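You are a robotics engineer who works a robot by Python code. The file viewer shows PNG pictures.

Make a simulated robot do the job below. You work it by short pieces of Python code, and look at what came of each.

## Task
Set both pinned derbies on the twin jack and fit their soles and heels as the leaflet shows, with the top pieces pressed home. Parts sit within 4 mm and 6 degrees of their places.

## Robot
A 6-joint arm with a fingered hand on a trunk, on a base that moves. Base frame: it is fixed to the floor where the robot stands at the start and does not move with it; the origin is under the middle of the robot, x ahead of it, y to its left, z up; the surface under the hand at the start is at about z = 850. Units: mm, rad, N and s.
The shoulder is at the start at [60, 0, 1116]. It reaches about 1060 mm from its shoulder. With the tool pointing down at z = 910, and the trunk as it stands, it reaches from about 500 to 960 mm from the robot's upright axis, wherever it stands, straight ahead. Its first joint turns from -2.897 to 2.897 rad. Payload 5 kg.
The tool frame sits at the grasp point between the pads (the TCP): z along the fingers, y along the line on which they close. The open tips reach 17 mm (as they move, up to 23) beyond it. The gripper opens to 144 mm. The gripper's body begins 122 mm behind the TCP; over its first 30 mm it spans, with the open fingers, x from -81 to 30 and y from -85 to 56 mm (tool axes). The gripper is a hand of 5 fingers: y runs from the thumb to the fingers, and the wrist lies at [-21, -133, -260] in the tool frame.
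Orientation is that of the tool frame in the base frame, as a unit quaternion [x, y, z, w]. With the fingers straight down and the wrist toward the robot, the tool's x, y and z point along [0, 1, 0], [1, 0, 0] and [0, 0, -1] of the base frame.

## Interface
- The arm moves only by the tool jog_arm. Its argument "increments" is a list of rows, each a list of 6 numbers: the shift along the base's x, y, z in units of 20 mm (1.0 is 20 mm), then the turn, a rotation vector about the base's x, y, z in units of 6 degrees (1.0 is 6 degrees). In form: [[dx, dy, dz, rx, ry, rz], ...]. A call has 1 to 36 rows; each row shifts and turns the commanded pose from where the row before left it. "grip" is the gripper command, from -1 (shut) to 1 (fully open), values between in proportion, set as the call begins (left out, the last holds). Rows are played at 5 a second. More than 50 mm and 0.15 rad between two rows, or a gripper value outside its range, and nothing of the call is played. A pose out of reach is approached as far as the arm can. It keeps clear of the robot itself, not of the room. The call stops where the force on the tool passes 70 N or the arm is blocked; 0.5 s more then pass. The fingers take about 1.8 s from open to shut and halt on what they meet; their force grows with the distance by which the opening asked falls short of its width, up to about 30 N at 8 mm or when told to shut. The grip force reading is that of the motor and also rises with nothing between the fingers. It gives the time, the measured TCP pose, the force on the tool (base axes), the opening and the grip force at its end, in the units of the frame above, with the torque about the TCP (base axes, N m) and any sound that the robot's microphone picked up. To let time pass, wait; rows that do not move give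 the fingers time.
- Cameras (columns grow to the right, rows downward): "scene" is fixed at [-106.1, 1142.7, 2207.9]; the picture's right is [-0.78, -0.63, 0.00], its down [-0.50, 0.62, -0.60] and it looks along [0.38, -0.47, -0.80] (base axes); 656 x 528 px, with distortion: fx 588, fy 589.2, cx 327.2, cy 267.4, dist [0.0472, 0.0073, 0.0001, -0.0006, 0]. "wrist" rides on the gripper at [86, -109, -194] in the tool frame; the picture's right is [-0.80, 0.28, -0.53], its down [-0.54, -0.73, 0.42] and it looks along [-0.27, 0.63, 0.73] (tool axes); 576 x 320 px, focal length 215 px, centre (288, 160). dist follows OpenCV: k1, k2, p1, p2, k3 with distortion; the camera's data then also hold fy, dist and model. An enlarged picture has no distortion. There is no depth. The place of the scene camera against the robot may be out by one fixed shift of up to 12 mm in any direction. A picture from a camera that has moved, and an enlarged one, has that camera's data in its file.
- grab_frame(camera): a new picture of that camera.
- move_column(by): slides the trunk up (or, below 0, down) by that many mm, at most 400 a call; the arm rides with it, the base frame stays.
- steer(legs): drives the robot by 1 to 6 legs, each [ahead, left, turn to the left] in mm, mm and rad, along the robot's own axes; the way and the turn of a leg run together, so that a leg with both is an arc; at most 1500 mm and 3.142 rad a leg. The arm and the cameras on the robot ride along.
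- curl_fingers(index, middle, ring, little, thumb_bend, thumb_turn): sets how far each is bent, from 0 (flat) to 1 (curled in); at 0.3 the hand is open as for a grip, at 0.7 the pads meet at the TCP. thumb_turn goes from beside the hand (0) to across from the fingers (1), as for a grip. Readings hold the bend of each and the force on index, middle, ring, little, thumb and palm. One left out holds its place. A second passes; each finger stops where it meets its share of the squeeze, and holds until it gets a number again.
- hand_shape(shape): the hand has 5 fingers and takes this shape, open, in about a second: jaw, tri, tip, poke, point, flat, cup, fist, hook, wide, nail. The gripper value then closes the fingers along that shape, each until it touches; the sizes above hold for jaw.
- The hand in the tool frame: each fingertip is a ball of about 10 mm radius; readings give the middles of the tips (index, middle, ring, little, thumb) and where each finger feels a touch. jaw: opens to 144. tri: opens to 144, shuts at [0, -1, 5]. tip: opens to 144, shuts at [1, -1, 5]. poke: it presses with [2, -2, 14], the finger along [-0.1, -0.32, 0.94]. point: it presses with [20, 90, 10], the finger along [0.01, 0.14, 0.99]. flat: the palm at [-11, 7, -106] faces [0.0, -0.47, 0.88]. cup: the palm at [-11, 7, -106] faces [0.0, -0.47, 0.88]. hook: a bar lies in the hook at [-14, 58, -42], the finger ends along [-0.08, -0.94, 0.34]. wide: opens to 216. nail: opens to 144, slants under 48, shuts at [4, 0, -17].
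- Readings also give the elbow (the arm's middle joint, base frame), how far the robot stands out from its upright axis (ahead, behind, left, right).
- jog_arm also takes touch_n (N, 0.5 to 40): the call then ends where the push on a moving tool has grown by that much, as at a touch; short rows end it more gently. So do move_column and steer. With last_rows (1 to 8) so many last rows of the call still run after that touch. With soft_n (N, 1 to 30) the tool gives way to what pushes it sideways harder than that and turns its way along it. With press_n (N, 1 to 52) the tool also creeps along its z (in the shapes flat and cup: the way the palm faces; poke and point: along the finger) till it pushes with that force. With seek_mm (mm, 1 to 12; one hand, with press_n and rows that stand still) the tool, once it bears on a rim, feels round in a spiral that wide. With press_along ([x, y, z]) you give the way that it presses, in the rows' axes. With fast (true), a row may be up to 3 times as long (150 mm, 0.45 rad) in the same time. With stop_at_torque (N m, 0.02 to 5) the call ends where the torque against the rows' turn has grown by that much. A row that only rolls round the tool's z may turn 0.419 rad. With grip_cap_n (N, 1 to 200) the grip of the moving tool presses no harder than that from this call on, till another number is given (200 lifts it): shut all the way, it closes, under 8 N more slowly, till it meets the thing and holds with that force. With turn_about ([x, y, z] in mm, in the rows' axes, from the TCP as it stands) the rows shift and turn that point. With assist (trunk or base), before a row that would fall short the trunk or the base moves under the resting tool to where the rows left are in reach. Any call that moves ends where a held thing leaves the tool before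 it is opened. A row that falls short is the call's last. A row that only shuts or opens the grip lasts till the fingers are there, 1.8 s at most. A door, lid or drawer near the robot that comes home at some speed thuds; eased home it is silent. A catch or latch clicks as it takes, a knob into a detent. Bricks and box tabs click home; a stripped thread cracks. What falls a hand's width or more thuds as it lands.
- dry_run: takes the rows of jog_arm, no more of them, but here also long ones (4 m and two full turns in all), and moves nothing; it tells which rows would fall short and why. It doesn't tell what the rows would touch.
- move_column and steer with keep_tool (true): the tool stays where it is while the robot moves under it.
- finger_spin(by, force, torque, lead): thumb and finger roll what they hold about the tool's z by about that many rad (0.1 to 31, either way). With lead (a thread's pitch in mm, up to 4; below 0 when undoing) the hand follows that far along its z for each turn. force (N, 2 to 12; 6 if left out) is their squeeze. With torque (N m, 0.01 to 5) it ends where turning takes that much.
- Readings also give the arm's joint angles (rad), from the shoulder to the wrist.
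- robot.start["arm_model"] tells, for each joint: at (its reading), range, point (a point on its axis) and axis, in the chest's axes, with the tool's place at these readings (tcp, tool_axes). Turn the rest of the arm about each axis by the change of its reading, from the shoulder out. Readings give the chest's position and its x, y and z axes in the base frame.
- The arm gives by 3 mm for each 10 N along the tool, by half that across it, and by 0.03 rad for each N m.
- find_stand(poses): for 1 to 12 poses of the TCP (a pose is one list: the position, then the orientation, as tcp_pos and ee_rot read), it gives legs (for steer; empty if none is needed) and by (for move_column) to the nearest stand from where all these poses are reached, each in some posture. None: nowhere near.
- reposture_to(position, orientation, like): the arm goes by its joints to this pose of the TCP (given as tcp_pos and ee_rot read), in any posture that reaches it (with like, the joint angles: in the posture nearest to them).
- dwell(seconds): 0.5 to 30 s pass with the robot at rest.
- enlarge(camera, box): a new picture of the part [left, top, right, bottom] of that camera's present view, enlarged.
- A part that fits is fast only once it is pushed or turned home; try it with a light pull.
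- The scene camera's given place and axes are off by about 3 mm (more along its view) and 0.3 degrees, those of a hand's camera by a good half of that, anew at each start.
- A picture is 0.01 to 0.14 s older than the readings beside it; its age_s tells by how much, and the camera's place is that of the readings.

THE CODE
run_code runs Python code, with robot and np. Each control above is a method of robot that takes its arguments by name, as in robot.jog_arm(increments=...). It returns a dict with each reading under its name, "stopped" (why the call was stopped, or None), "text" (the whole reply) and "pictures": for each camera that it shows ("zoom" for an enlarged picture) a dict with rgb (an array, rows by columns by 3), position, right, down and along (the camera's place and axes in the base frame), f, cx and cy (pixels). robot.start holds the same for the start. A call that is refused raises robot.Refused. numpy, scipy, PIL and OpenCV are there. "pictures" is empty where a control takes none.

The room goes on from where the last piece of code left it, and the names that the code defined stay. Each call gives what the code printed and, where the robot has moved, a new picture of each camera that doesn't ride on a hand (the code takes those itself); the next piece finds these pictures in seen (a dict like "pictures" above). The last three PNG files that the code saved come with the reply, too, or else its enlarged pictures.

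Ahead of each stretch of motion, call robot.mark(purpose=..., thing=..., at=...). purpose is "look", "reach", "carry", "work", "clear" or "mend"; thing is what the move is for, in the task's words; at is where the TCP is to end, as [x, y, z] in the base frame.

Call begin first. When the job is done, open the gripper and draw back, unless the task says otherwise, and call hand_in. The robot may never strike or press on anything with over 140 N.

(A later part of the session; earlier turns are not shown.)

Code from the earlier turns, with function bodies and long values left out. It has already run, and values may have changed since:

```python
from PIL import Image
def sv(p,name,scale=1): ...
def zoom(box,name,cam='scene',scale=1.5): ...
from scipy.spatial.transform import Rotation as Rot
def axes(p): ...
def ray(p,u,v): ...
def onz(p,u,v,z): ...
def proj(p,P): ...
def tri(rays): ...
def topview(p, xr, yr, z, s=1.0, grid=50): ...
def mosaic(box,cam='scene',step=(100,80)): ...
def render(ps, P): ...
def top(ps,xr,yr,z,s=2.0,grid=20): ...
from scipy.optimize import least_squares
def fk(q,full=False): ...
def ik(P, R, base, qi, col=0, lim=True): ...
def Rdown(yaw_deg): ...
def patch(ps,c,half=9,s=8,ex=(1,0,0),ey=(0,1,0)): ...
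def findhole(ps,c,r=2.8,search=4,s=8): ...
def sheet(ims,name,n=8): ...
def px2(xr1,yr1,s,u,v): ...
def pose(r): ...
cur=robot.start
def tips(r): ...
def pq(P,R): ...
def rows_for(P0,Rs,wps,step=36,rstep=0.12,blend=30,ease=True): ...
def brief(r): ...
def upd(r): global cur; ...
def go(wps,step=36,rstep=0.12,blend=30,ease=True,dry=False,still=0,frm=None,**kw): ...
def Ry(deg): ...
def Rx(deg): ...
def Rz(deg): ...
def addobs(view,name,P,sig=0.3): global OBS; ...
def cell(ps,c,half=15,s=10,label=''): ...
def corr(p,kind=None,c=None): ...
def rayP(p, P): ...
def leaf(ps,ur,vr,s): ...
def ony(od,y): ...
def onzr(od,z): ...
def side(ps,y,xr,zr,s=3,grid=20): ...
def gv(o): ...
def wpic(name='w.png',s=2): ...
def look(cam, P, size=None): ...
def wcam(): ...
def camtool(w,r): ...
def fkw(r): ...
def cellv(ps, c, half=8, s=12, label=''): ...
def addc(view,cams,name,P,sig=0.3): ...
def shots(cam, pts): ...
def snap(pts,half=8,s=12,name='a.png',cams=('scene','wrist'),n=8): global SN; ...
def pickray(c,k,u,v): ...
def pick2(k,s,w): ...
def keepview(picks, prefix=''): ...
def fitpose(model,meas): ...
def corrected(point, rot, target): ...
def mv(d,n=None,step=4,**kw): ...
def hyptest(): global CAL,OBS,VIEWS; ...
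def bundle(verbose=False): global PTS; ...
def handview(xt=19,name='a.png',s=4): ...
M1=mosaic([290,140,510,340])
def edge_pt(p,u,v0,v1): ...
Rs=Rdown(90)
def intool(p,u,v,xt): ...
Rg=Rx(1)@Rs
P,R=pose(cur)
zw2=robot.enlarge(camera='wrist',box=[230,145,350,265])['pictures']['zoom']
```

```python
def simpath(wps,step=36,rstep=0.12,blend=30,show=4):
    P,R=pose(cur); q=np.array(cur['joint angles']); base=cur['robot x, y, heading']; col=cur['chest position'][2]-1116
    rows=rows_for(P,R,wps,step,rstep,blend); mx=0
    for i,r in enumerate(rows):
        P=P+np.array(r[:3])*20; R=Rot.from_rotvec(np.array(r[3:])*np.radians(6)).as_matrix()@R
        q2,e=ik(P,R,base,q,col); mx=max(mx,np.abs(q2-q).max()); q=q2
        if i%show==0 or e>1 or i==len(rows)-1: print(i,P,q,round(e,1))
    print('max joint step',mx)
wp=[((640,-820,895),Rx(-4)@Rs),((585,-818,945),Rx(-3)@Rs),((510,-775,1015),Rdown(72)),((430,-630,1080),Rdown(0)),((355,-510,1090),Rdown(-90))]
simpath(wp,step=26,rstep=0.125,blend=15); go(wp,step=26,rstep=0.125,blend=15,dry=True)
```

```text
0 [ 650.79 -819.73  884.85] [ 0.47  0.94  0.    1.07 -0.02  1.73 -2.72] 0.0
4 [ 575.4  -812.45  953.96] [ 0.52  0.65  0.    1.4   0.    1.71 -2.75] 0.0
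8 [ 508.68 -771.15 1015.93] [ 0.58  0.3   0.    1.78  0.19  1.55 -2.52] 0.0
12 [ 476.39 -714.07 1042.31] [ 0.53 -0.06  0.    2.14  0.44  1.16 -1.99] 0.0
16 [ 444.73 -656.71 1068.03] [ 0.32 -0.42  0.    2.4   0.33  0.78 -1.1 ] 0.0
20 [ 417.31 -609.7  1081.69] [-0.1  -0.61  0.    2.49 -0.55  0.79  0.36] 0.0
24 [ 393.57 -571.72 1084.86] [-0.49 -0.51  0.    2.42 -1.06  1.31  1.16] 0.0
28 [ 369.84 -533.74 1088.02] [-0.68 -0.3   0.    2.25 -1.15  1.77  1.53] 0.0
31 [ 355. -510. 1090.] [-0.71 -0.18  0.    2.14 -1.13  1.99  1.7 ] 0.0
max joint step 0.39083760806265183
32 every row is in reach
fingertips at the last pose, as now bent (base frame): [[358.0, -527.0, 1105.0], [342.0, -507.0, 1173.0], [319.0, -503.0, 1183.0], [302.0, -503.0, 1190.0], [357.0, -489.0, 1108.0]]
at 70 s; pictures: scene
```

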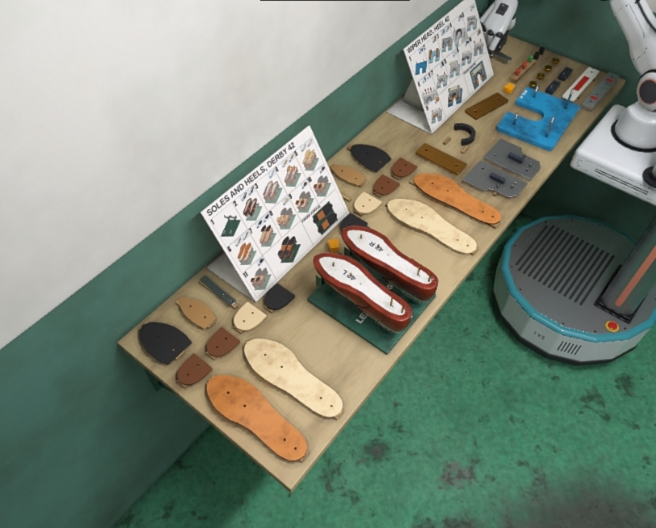

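```python
wp=[((640,-820,895),Rx(-4)@Rs),((585,-818,945),Rx(-3)@Rs),((525,-780,1015),Rdown(72)),((485,-630,1085),Rdown(0)),((355,-510,1090),Rdown(-90))]
go(wp,step=26,rstep=0.115,blend=15); print(cur['fingertips'][0],cur.get('touch'),cur['stands out'])
assert cur['finger forces'][0]>3
upd(robot.steer(legs=[[-45,815,0.006]])); print(cur['robot x, y, heading'],cur['stands out'])
zw2=robot.enlarge(camera='wrist',box=[230,145,350,265])['pictures']['zoom']; sv(zw2,'b.png',2)
sv(look('scene',pose(cur)[0]+[0,0,-20],1.3),'a.png',1.5)
```

```text
t=77.9 tcp [ 352.  -509.2 1090.6] yaw -89.77 z-axis [-0.006, 0.002, -1.0] F [-0.3, 0.1, -0.1] T [0.0, -0.01, 0.03] open 15.1 gf 12.9 ff [9.4, 0.0, 0.0, 0.0, 9.3, 0.0] | stop: None 
[4.2, 16.0, -15.6] [[-2.0, 8.9, -8.2], None, None, None, [-2.3, -13.3, -6.5]] [469.0, 319.0, 319.0, 319.0]
t=82.4 tcp [ 310.7  315.6 1090.1] yaw -89.89 z-axis [-0.002, 0.002, -1.0] F [0.2, 0.0, -0.7] T [0.05, -0.02, -0.02] open 13.4 gf 11.4 ff [9.4, 0.0, 0.1, 0.1, 9.3, 0.0] | stop: None 
[-53.8, 202.3, -0.003] [469.0, 319.0, 319.0, 319.0]
at 82 s; pictures: scene, b.png, a.png
```

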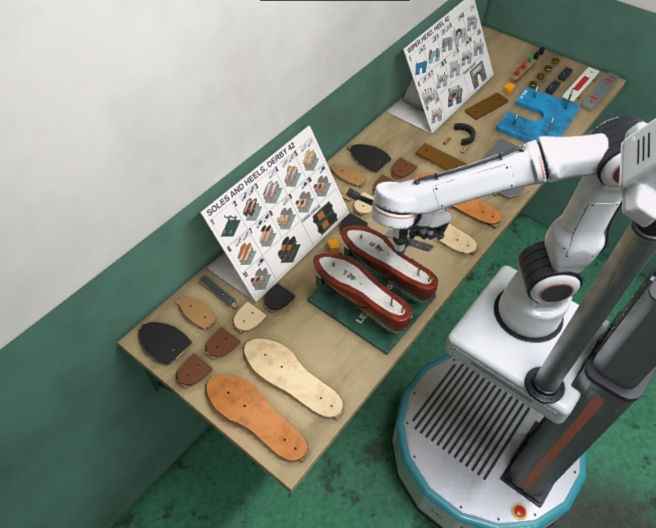

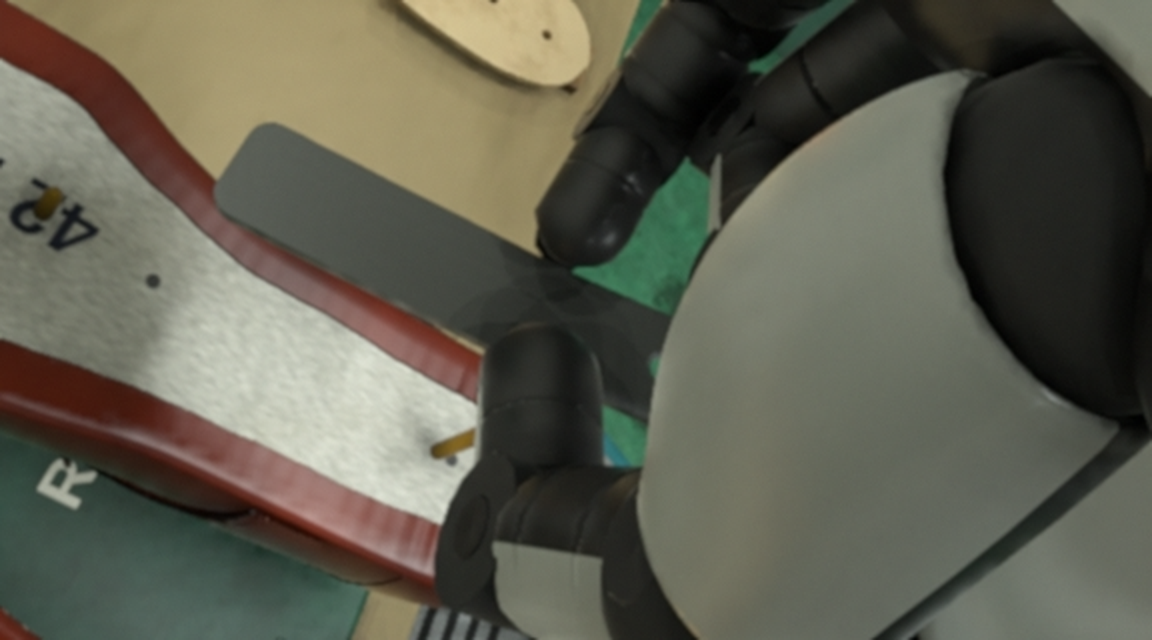

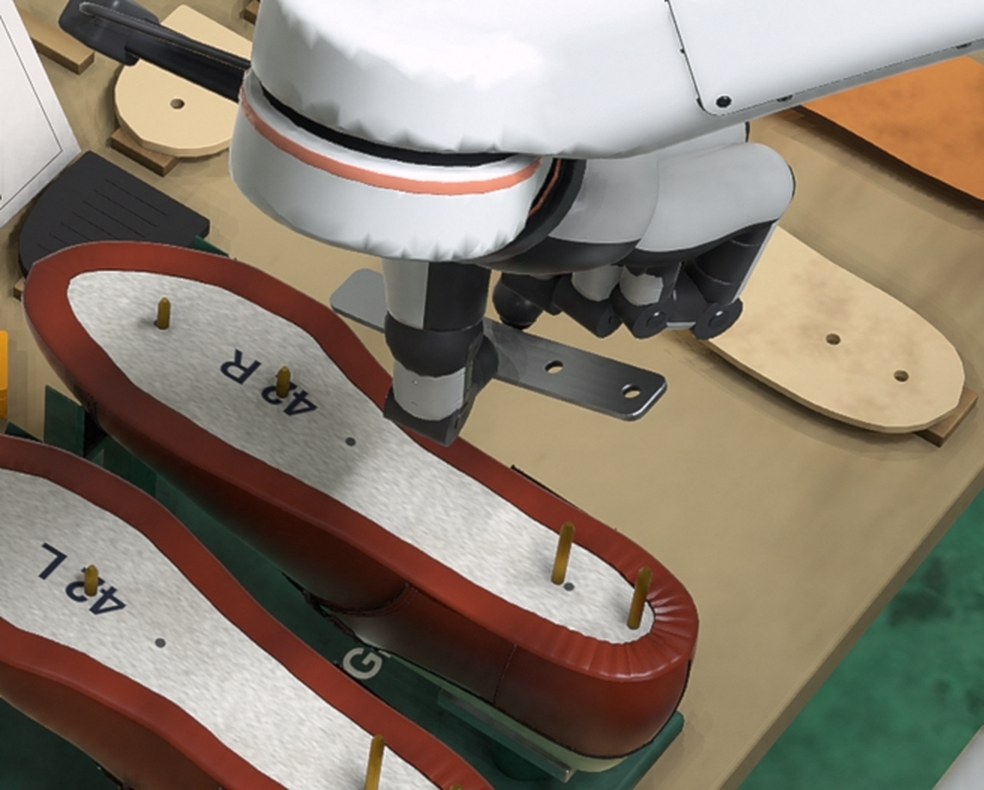

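```python
P,R=pose(cur); print(P)
pts={'h2':P+[-26,3,14],'h3':P+[-58,3,22],'toe':P+[66,0,-2]}
snap(pts,half=18,s=10)
```

```text
[ 310.7  315.6 1090.1]
at 82 s; pictures: a.png
```

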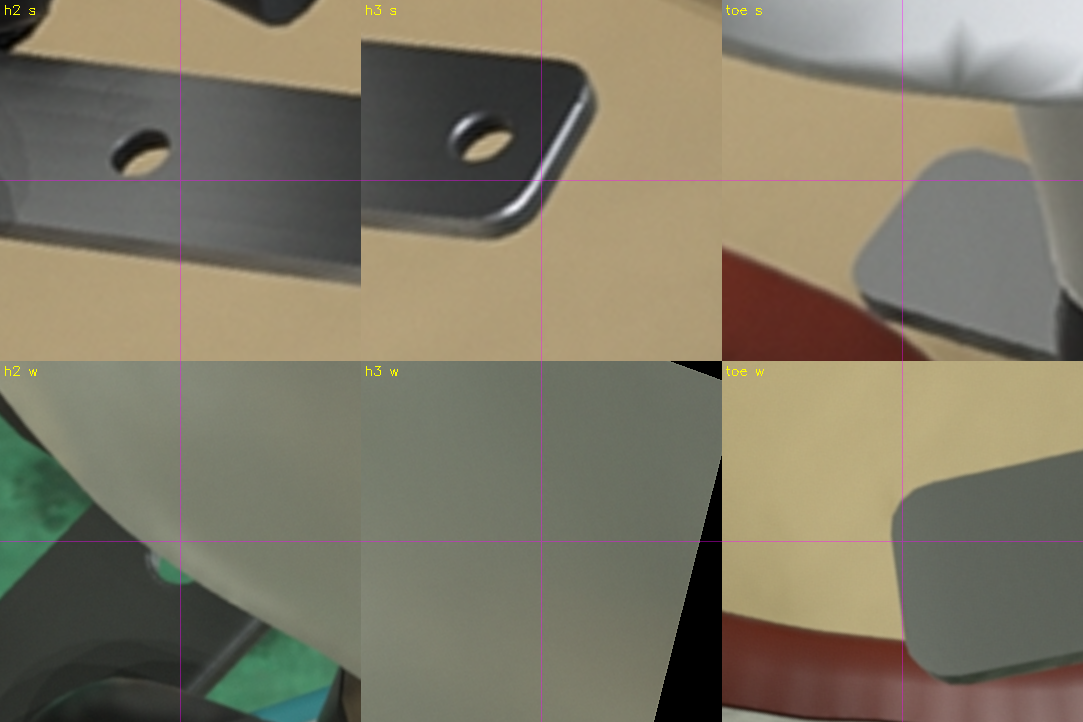

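```python
SHK={'h3':np.array([0,0,0.]),'h2':np.array([33,0,0.]),'toe':np.array([125.5,0,8.2])}
def fitrays(model,obs,x0,prior=None):
    # obs: (name,(o,d),sigma); x = t(3), rotvec deg(3)
    def f(x):
        Rm=Rot.from_rotvec(x[3:],degrees=True); r=[]
        for k,(o,d),s in obs: r+=list(np.cross(Rm.apply(model[k])+x[:3]-o,d)/s)
        if prior is not None: r+=list(prior(x))
        return np.array(r)
    s=least_squares(f,x0); e=f(s.x)[:3*len(obs)].reshape(-1,3)
    print('pose',s.x,'sd',np.sqrt(np.diag(np.linalg.inv(s.jac.T@s.jac))),'res',[round(float(np.linalg.norm(a)*o[2]),2) for a,o in zip(e,obs)])
    return s.x[:3],Rot.from_rotvec(s.x[3:],degrees=True)
obs=[('h2',pickray('s','h2',141,152),0.3),('h3',pickray('s','h3',480,137),0.3),('toe',pickray('s','toe',901,206),0.6),('toe',pickray('w','toe',899,585),0.6),('h2',pickray('w','h2',176,552),0.7)]
t,Rr=fitrays(SHK,obs,np.r_[P+[-58,3,22],0,10,0],lambda x:[x[3]/1.0])
print('pinch in shank frame',Rr.inv().apply(P+R@np.array([-1,-2.2,-7.3])-t))
```

```text
pose [ 257.45  322.6  1120.98   -0.03   21.34   -2.9 ] sd [0.28 0.61 0.75 1.   0.44 0.38] res [0.3, 0.12, 1.23, 1.26, 1.16]
pinch in shank frame [57.42 -2.   -2.91]
at 82 s; pictures: none, as the robot has not moved
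```

```python
want=Rot.from_euler('zy',[0.3,3],degrees=True)
h2=t+Rr.apply(SHK['h2'])
P1,Rn=corrected(h2,want*Rr.inv(),PTS['Rt2']+[0,0,11])
print(P1); wp=[(P1+[0,0,15],Rn),(P1,Rn)]
simpath(wp,step=20,rstep=0.08,blend=10)
go(wp,step=20,rstep=0.08,blend=10)
t1=PTS['Rt2']+[0,0,11]-want.apply(SHK['h2'])
pts={k:t1+want.apply(SHK[k]) for k in SHK}; pts['Rt2']=PTS['Rt2']; pts['Rt1']=PTS['Rt1']
snap(pts,half=15,s=10)
sv(look('scene',pose(cur)[0]+[-20,0,0],0.9),'b.png',1.5)
```

```text
[ 305.06  302.29 1013.53]
0 [ 310.03  314.02 1082.81] [-0.74 -0.18  0.    2.17 -1.12  1.95  1.78] 0.0
4 [ 305.11  302.41 1022.97] [-0.89 -0.28  0.    2.46 -1.14  1.63  2.29] 0.0
5 [ 305.06  302.29 1013.53] [-0.89 -0.26  0.    2.48 -1.13  1.6   2.32] 0.0
max joint step 0.13588763744528798
t=83.9 tcp [ 305.2  302.6 1012.7] yaw -86.55 z-axis [0.317, 0.016, -0.948] F [-0.6, 0.0, -0.1] T [-0.02, 0.0, 0.04] open 13.1 gf 12.4 ff [9.4, 0.0, 0.0, 0.0, 9.5, 0.1] | stop: None
at 84 s; pictures: scene, a.png, b.png
```

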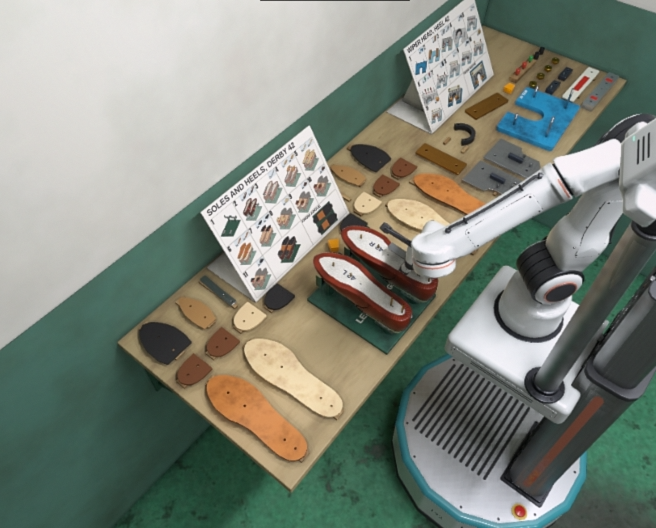

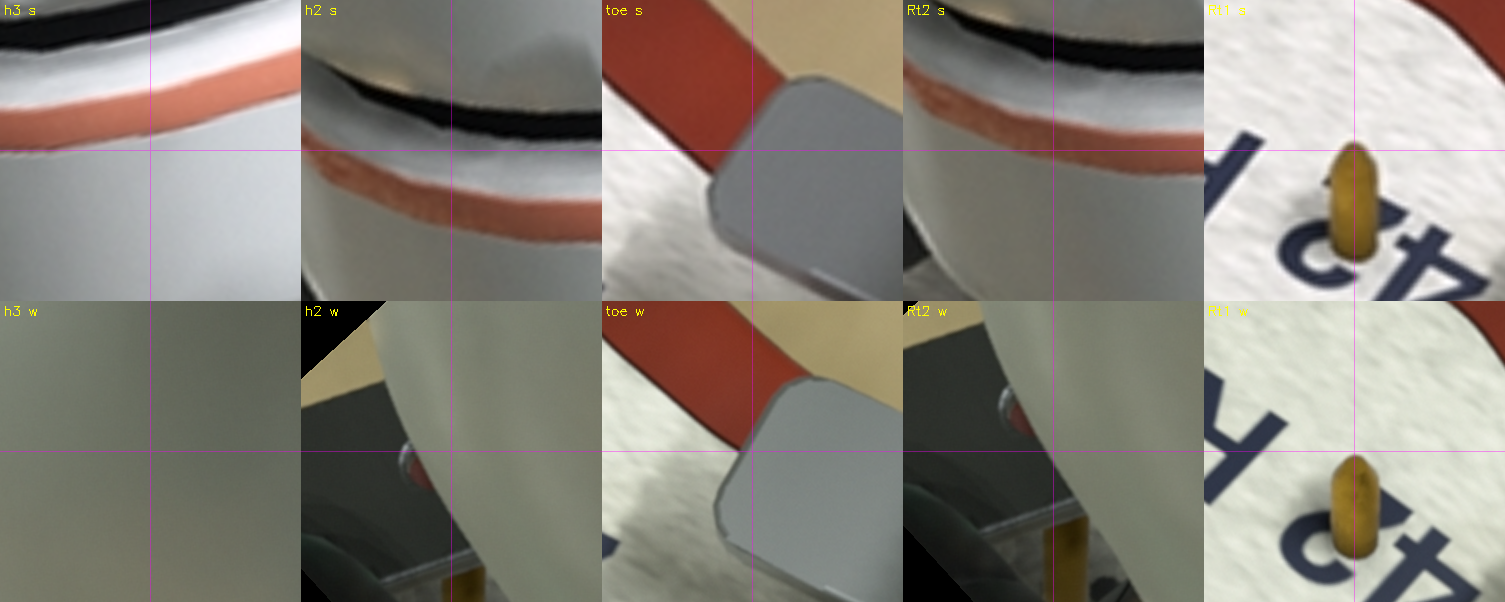

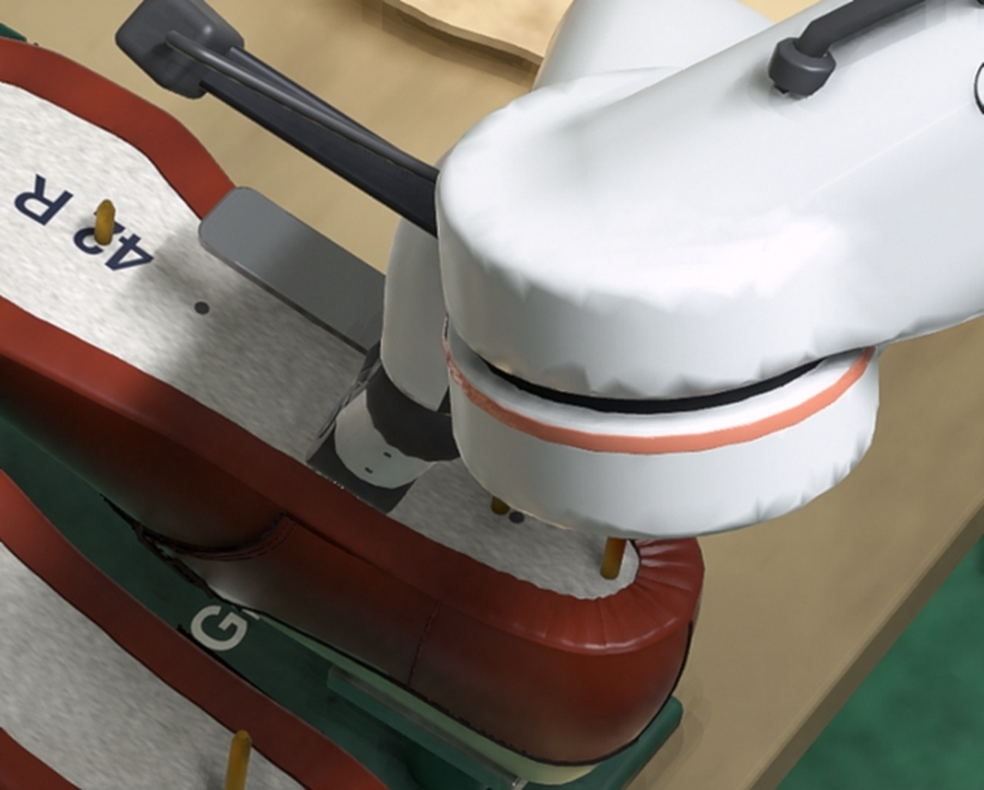

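```python
def shoefeat(s_):
    t3,t2,t1,t0=[PTS[s_+k] for k in('t3','t2','t1','t0')]; u=(t0-t3)*[1,1,0]; u/=np.linalg.norm(u)
    return {'t3':t3,'t2':t2,'t1':t1,'t0':t0,'b3':t3-[0,0,35],'b2':t2-[0,0,35],'b1':t1-[0,0,15.1],'b0':t0-[0,0,15.1],'d1':t3+28*u-[0,0,34.8],'d0':t3+127.1*u-[0,0,26.4]}
FR=shoefeat('R'); FL=shoefeat('L')
SNa=SN
prevw=corr(zw2)
ims=[];CE={}
cS1=corr(M1)
wn=shots('wrist',[FR[k] for k in('t0','t1','d0','b2')]); cwn=corr(wn)
for nm,c in (('S',cS1),('p',[prevw]),('n',cwn)):
    for k in ('t0','b0','t1','b1','d0','b2','d1'):
        im,G_=cellv(c,FR[k],8,12,nm+' '+k); ims.append(im); CE[nm,k]=G_
sheet(ims,'a.png',7)
zn=robot.enlarge(camera='wrist',box=[230,145,350,265])['pictures']['zoom']; sv(zn,'b.png',2)
```

```text
at 84 s; pictures: a.png, b.png
```

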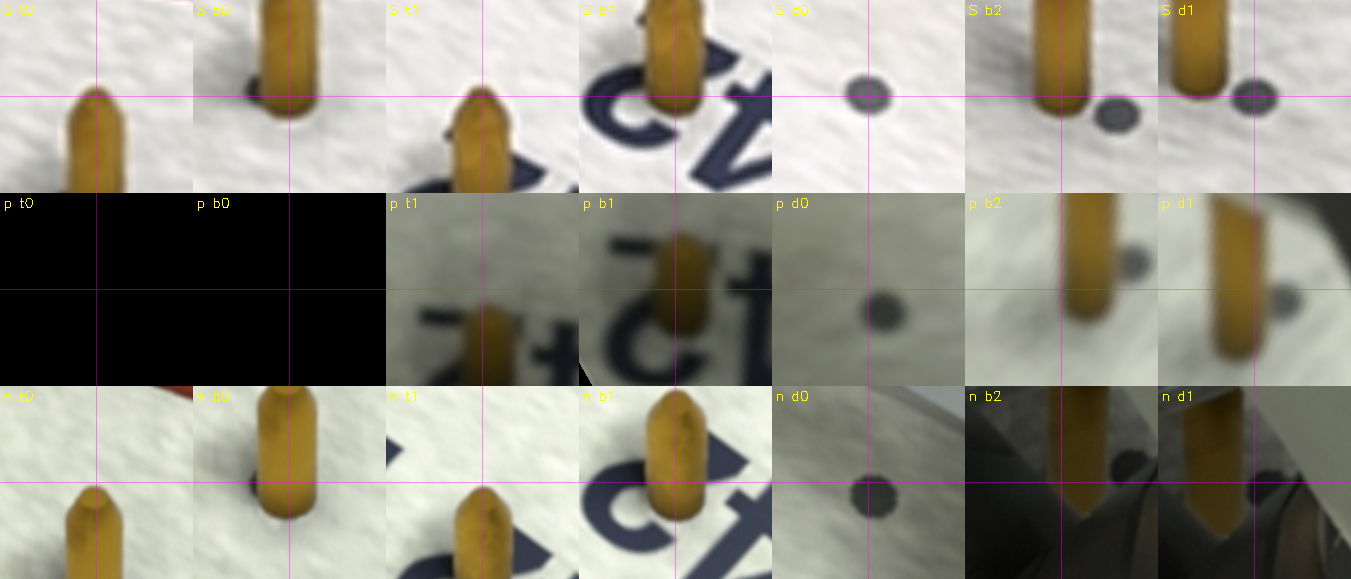

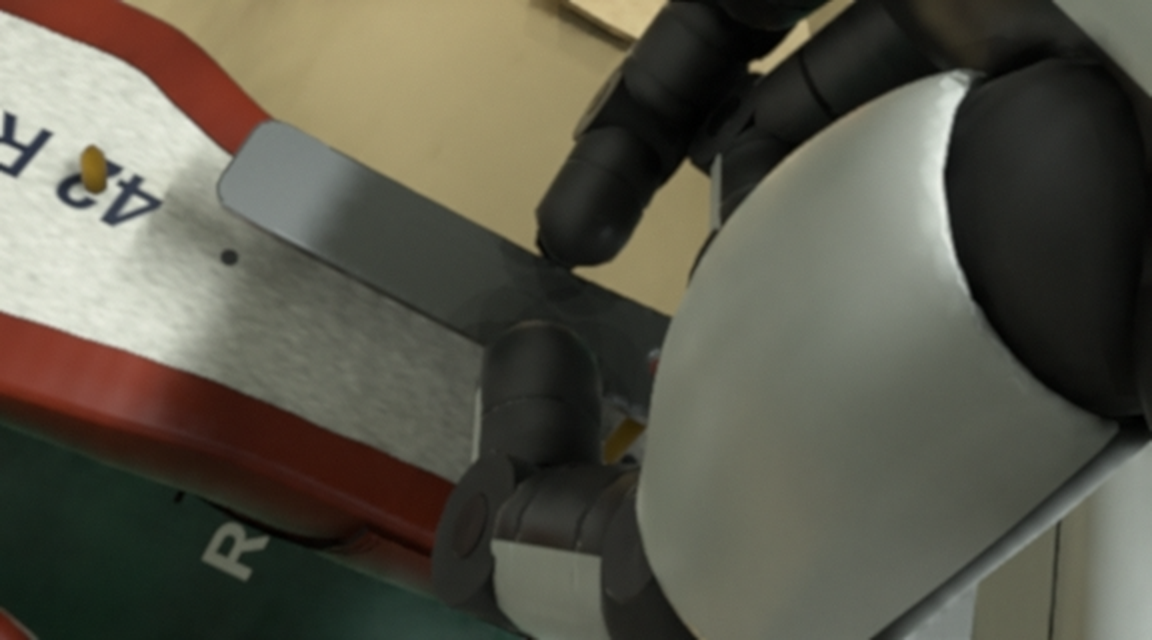

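```python
def aligncam(cam,obs,sp=1.5,sr=3.0):
    # obs: (3D point, point on its seen ray, sigma) -> function mapping old rays to new, and the new camera (pos, axes)
    o=cam['position'];A=axes(cam)
    def f(x):
        Rm=Rot.from_rotvec(x[3:]/1000); r=[]
        for X,Q,s in obs:
            d=Rm.apply(Q-o); d/=np.linalg.norm(d); r+=list(np.cross(X-o-x[:3],d)/s)
        return np.r_[r,x[:3]/sp,x[3:]/sr]
    s=least_squares(f,np.zeros(6)); x=s.x; Rm=Rot.from_rotvec(x[3:]/1000)
    print('align',x,'res',np.round([np.linalg.norm(a)*ob[2] for a,ob in zip(f(x)[:-6].reshape(-1,3),obs)],2))
    return (lambda od:(od[0]+x[:3],Rm.apply(od[1]))),o+x[:3],A@Rm.as_matrix().T
def cp(G_,u,v): return G_[int(v)%193,int(u)%193]
mp,op,Ap=aligncam(prevw,[(FR[k],cp(CE['p',k],*uv),0.3) for k,uv in {'t1':(490,317),'b1':(682,314),'d0':(883,312),'b2':(1088,299),'d1':(1284,301)}.items()])
mn,on,An=aligncam(cwn[0],[(FR[k],cp(CE['n',k],*uv),s) for k,(uv,s) in {'t0':((95,497),.3),'b0':((287,495),.3),'t1':((483,497),.3),'b1':((676,498),.3),'d0':((873,496),.3),'b2':((1077,490),.5),'d1':((1270,490),.4)}.items()])
obs2=obs[:3]+[(k,mp(od),s) for k,od,s in obs[3:]]
tp,Rp_=fitrays(SHK,obs2,np.r_[t,Rr.as_rotvec(degrees=True)],lambda x:[x[3]/1.0])
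now={k:on+An.T@(Ap@(tp+Rp_.apply(SHK[k])-op)) for k in SHK}
print(now); print(now['h2']-PTS['Rt2'],now['h3']-PTS['Rt3'])
for k,c,uv in (('toe','s',(752,142)),('toe','w',(757,440)),('h2','w',(432,462))):
    od=pickray(c,k,*uv); od=mn(od) if c=='w' else od; v=now[k]-od[0]; print(k,c,'off ray',v-od[1]*(v@od[1]))
```

```text
align [ 0.48 -1.78 -0.2  -1.79 -0.9   0.8 ] res [0.18 0.14 0.06 0.14 0.19]
align [ 0.71 -0.82  0.12 -0.79 -0.59  0.75] res [0.11 0.11 0.06 0.09 0.09 0.09 0.08]
pose [ 258.06  321.21 1119.19   -0.04   21.2    -3.23] sd [0.28 0.61 0.75 1.   0.44 0.38] res [0.13, 0.12, 0.42, 0.52, 0.26]
{'h3': array([ 246.84,  304.09, 1023.41]), 'h2': array([ 279.8 ,  304.14, 1021.87]), 'toe': array([ 372.58,  304.3 , 1025.74])}
[ 2.35 -2.06  8.54] [ 2.42 -1.91 10.04]
toe s off ray [0.92 0.12 0.29]
toe w off ray [ 0.79  0.96 -0.32]
h2 w off ray [-0.26 -0.1   0.1 ]
at 84 s; pictures: none, as the robot has not moved
```

```python
P,R=pose(cur)
go([(P+[-2.4,2.0,-3],R),(P+[-2.4,2.0,-10],R)],step=3.5,blend=0.5,ease=False,still=1)
zn=robot.enlarge(camera='wrist',box=[230,145,350,265])['pictures']['zoom']; sv(zn,'b.png',2)
zn2=robot.enlarge(camera='wrist',box=[270,190,366,243])['pictures']['zoom']; sv(zn2,'a.png',2); print(zn['position']-cwn[0]['position']+(corr(zn)['position']-zn['position']))
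```

```text
t=85.0 tcp [ 303.4  304.7 1001.9] yaw -86.80 z-axis [0.314, 0.013, -0.949] F [0.1, -1.0, -0.1] T [0.01, 0.04, 0.01] open 13.1 gf 12.3 ff [9.6, 0.0, 0.0, 0.1, 9.4, 0.1] | stop: None 
[ -1.5    4.   -10.39]
at 85 s; pictures: scene, b.png, a.png
```

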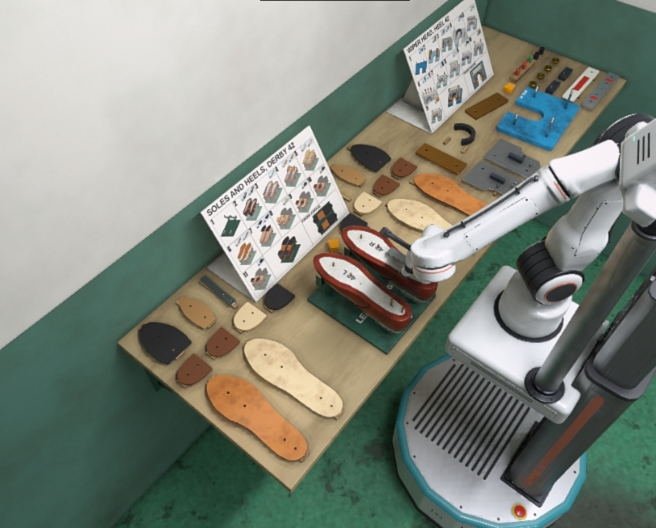

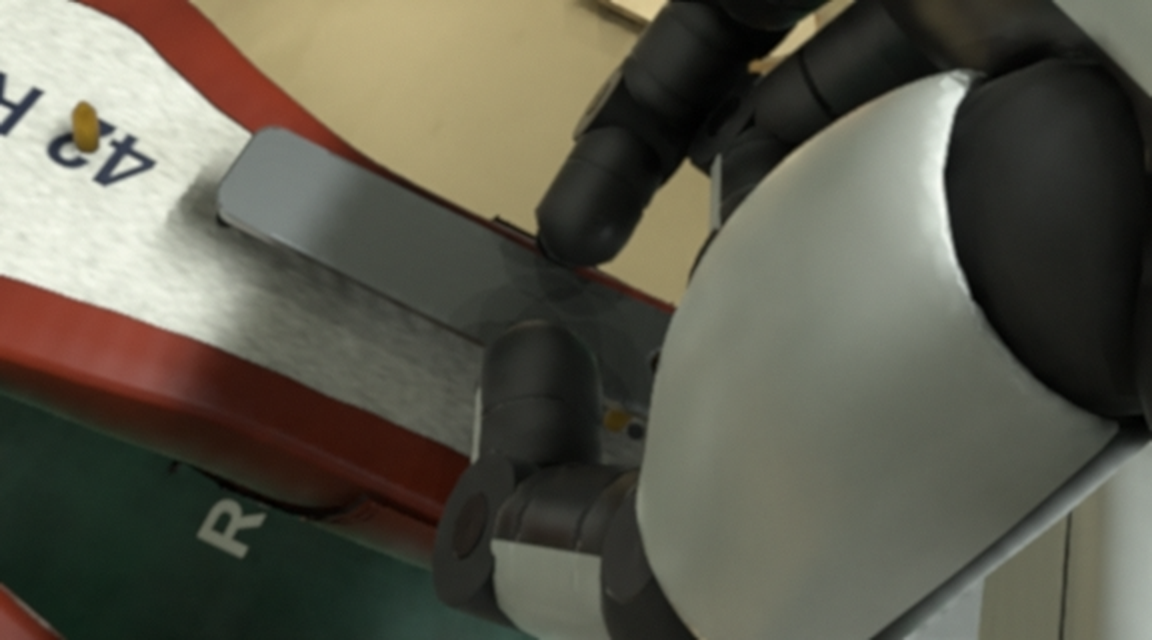

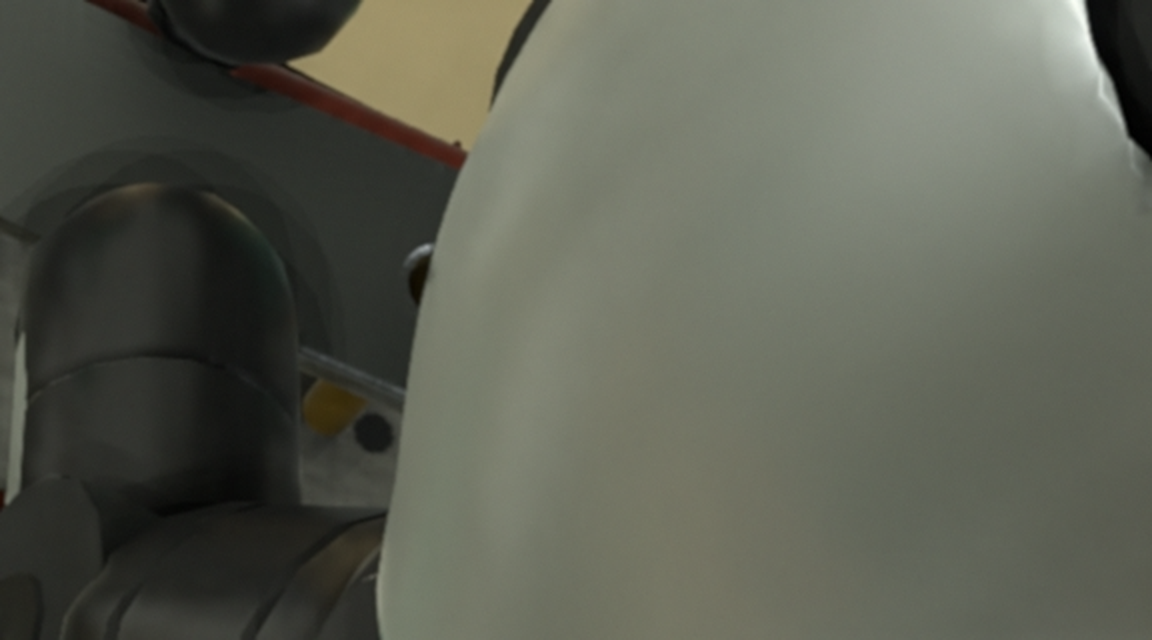

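```python
mv([0,0,-7],n=3,still=1)
zn=robot.enlarge(camera='wrist',box=[230,145,350,265])['pictures']['zoom']; sv(zn,'b.png',2)
sv(look('scene',pose(cur)[0]+[-20,0,0],0.9),'a.png',1.5)
```

```text
t=86.3 tcp [302.6 304.4 995.4] yaw -86.66 z-axis [0.314, 0.015, -0.949] F [-0.1, -0.4, -0.5] T [0.0, 0.0, -0.02] open 13.1 gf 12.4 ff [9.5, 0.0, 0.0, 0.1, 9.4, 0.0] | stop: None
at 86 s; pictures: scene, b.png, a.png
```

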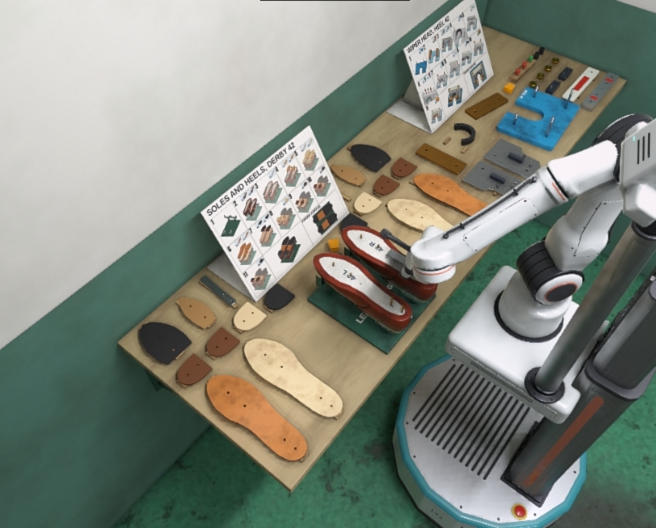

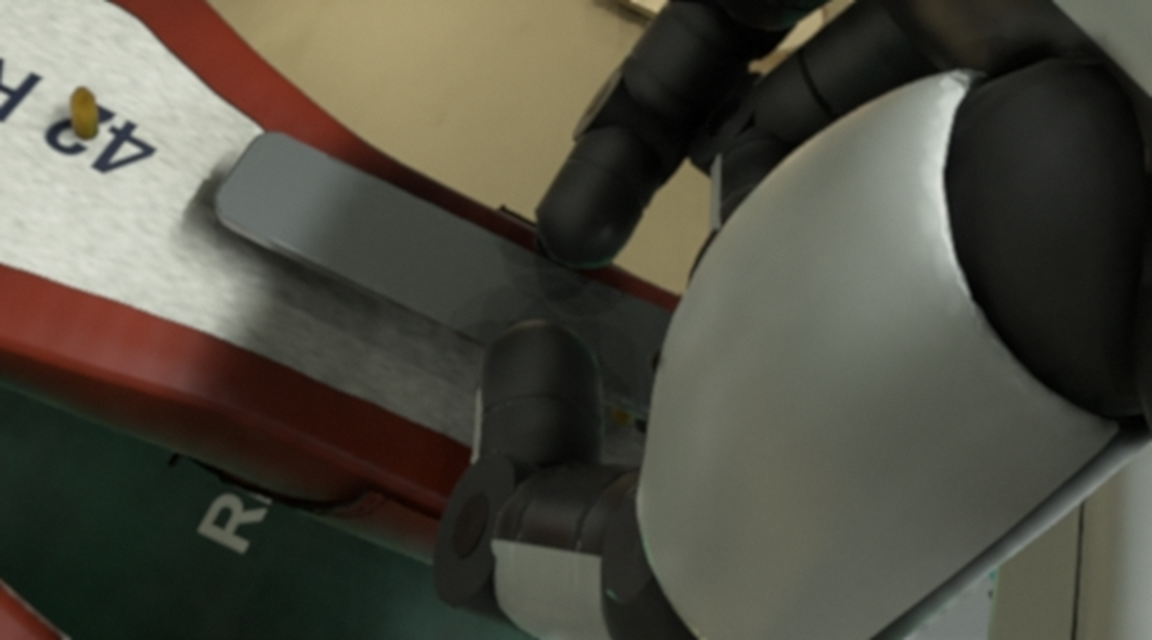

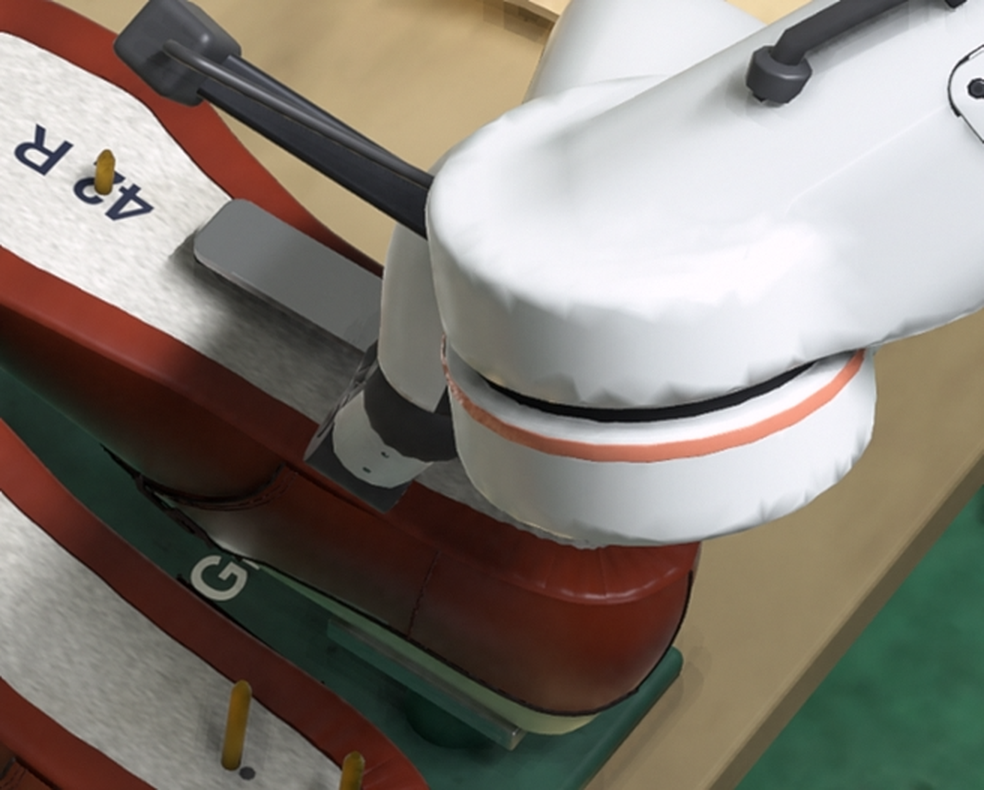

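```python
mv([0,0,-23],step=4,touch_n=2.5); print(cur.get('touch'))
zn=robot.enlarge(camera='wrist',box=[230,145,350,265])['pictures']['zoom']; sv(zn,'b.png',2)
```

```text
t=87.5 tcp [302.7 304.2 989.4] yaw -86.57 z-axis [0.314, 0.013, -0.949] F [-1.1, -0.7, 0.7] T [0.0, -0.03, 0.03] open 14.2 gf 12.3 ff [9.7, 0.0, 0.1, 0.0, 9.6, 0.1] | stop: stopped in row 4: the force on the tool changed by as much as was asked; the commanded pose now lies on the row's line, as far along as the tool got 
[[-1.8, 10.0, -7.4], None, None, None, [-2.3, -11.2, -7.1]]
at 88 s; pictures: scene, b.png
```

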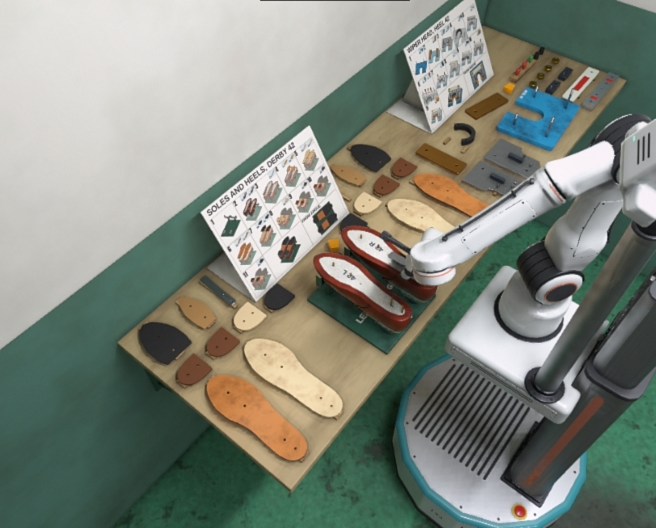

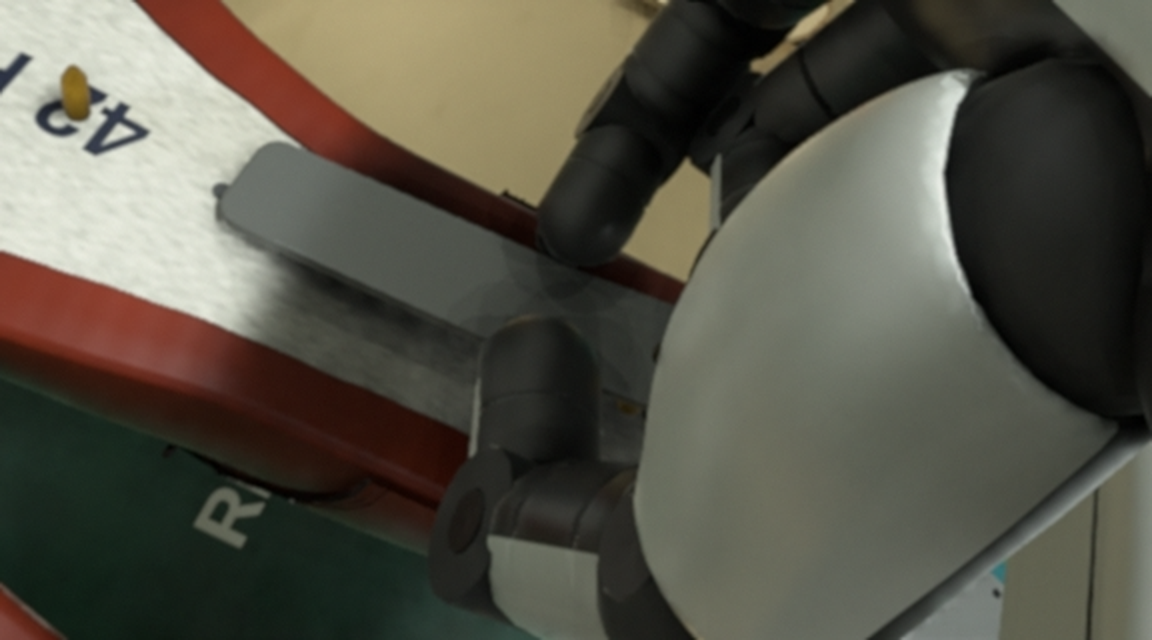

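```python
P,R=pose(cur)
go([(P+[-1.2,-0.4,-2],R),(P+[-1.2,-0.4,-16],R)],step=3,blend=0.5,ease=False,touch_n=4); print(cur.get('touch'))
zn=robot.enlarge(camera='wrist',box=[230,145,350,265])['pictures']['zoom']; sv(zn,'b.png',2)
```

```text
t=88.5 tcp [302.4 304.7 989.2] yaw -86.57 z-axis [0.314, 0.013, -0.949] F [0.6, 0.0, 0.7] T [0.0, 0.01, 0.02] open 14.1 gf 12.6 ff [10.4, 0.0, 0.0, 0.1, 9.6, 0.0] | stop: stopped in row 3: the force on the tool changed by as much as was asked; the commanded pose now lies on the row's line, as far along as the tool got 
[[-2.0, 10.1, -6.7], None, None, None, [-1.8, -12.5, -7.0]]
at 89 s; pictures: scene, b.png
```

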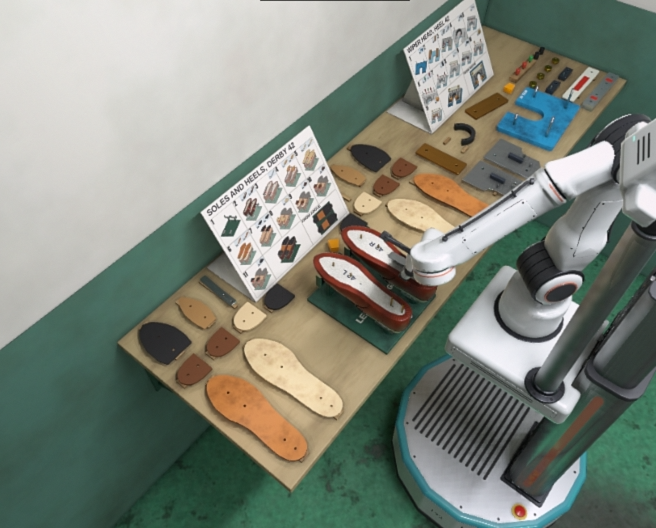

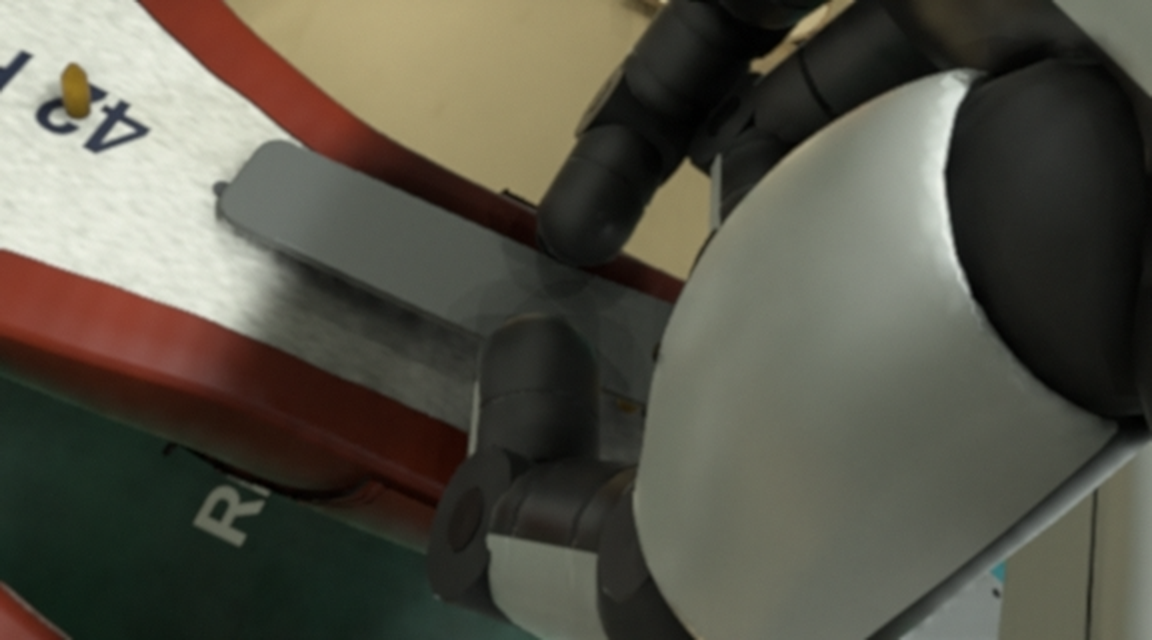

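```python
zn=robot.enlarge(camera='wrist',box=[230,145,350,265])['pictures']['zoom']; c=corr(zn)
def rp(c,u,v): o,d=ray(c,u/2,v/2); return o+d*250
mn2,on2,An2=aligncam(c,[(FR['t1'],rp(c,73,70),0.4),(FR['b1'],rp(c,77,106),0.4),(FR['d0'],rp(c,220,189),0.4),(FR['b2'],rp(c,626,401),0.8)])
toe=ony(mn2(ray(c,241/2,173/2)),306.7); print('toe',toe)
print('h2 rim',ony(mn2(ray(c,655/2,350/2)),306.2))
P,R=pose(cur); print('pinch',on2+An2.T@(An@(now['h3']+ (now['h2']-now['h3'])*57.4/33-on)))
zz=robot.enlarge(camera='wrist',box=[300,150,576,320])['pictures']['zoom']; sv(zz,'a.png',2)
print(cur['text'])
```

```text
align [-0.24 -1.85  0.81 -1.57  0.4  -0.26] res [0.75 0.8  0.14 0.26]
toe [367.3  306.7  996.72]
h2 rim [ 279.38  306.2  1002.87]
pinch [300.25 306.36 997.78]
clock: 88.5
tcp_pos: [302.4, 304.7, 989.2]
ee_rot: [0.987, 0.03, 0.159, -0.002]
wrist_force: [0.6, 0.0, 0.7]
torque: [0.0, 0.01, 0.02]
opening: 14.1
grasp_force: 12.6
shape: nail
bend: [0.73, 1.0, 1.0, 1.0, 0.5, 1.0]
finger forces: [10.4, 0.0, 0.0, 0.1, 9.6, 0.0]
fingertips: [[4.3, 16.6, -15.1], [-11.7, -2.9, -83.2], [-35.8, -6.6, -93.0], [-53.7, -7.1, -100.0], [3.9, -19.8, -17.9]]
touch: [[-2.0, 10.1, -6.7], -, -, -, [-1.8, -12.5, -7.0]]
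joint angles: [-0.883, -0.229, 0.0, 2.519, -1.114, 1.515, 2.402]
elbow: [-18.4, 172.0, 1469.0]
joints allow a turn about the tool's z of: [1.745, 0.0]
trunk travel left (down, up): [-525.0, 65.0]
robot x, y, heading: [-53.8, 202.3, -0.003]
stands out: [382.0, 319.0, 319.0, 319.0]
chest position: [-53.1, 205.9, 1115.7]
chest axes: [[1.0, -0.0018, 0.0], [0.0018, 1.0, -0.0007], [0.0, 0.0007, 1.0]]
stopped in row 3: the force on the tool changed by as much as was asked; the commanded pose now lies on the row's line, as far along as the tool got
at 89 s; pictures: a.png
```

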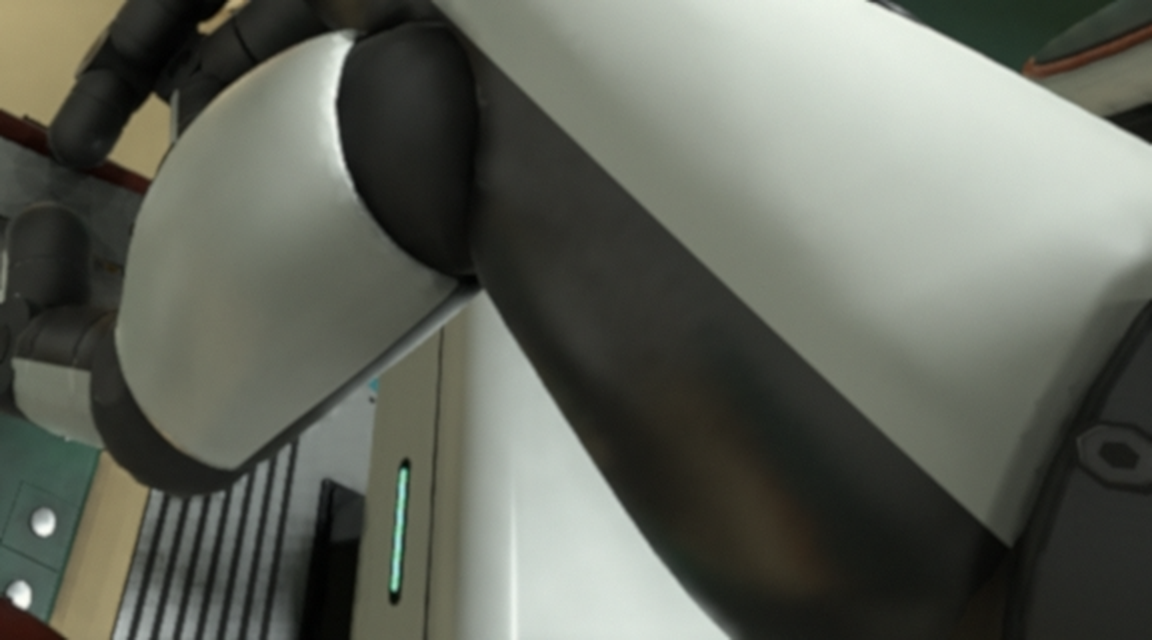

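```python
robot.mark(purpose='mend',thing='shank for the right derby',at=[302,304,994])
mv([0,0,5],n=2)
zn=robot.enlarge(camera='wrist',box=[230,145,350,265])['pictures']['zoom']; sv(zn,'a.png',2)
upd(robot.jog_arm(increments=[[0]*6],grip=gv(34)))
zn=robot.enlarge(camera='wrist',box=[230,145,350,265])['pictures']['zoom']; sv(zn,'b.png',2)
```

```text
t=89.3 tcp [302.6 304.5 995.3] yaw -86.66 z-axis [0.314, 0.015, -0.949] F [0.2, 0.8, -0.9] T [0.03, -0.01, 0.01] open 14.0 gf 11.8 ff [8.9, 0.0, 0.1, 0.0, 9.5, 0.0] | stop: None 
t=91.0 tcp [302.6 304.3 995.3] yaw -86.66 z-axis [0.314, 0.015, -0.949] F [0.1, 0.6, 0.2] T [0.01, 0.0, 0.0] open 34.6 gf 0.1 ff [0.1, 0.1, 0.0, 0.1, 0.1, 0.0] | stop: None
at 91 s; pictures: scene, a.png, b.png
```

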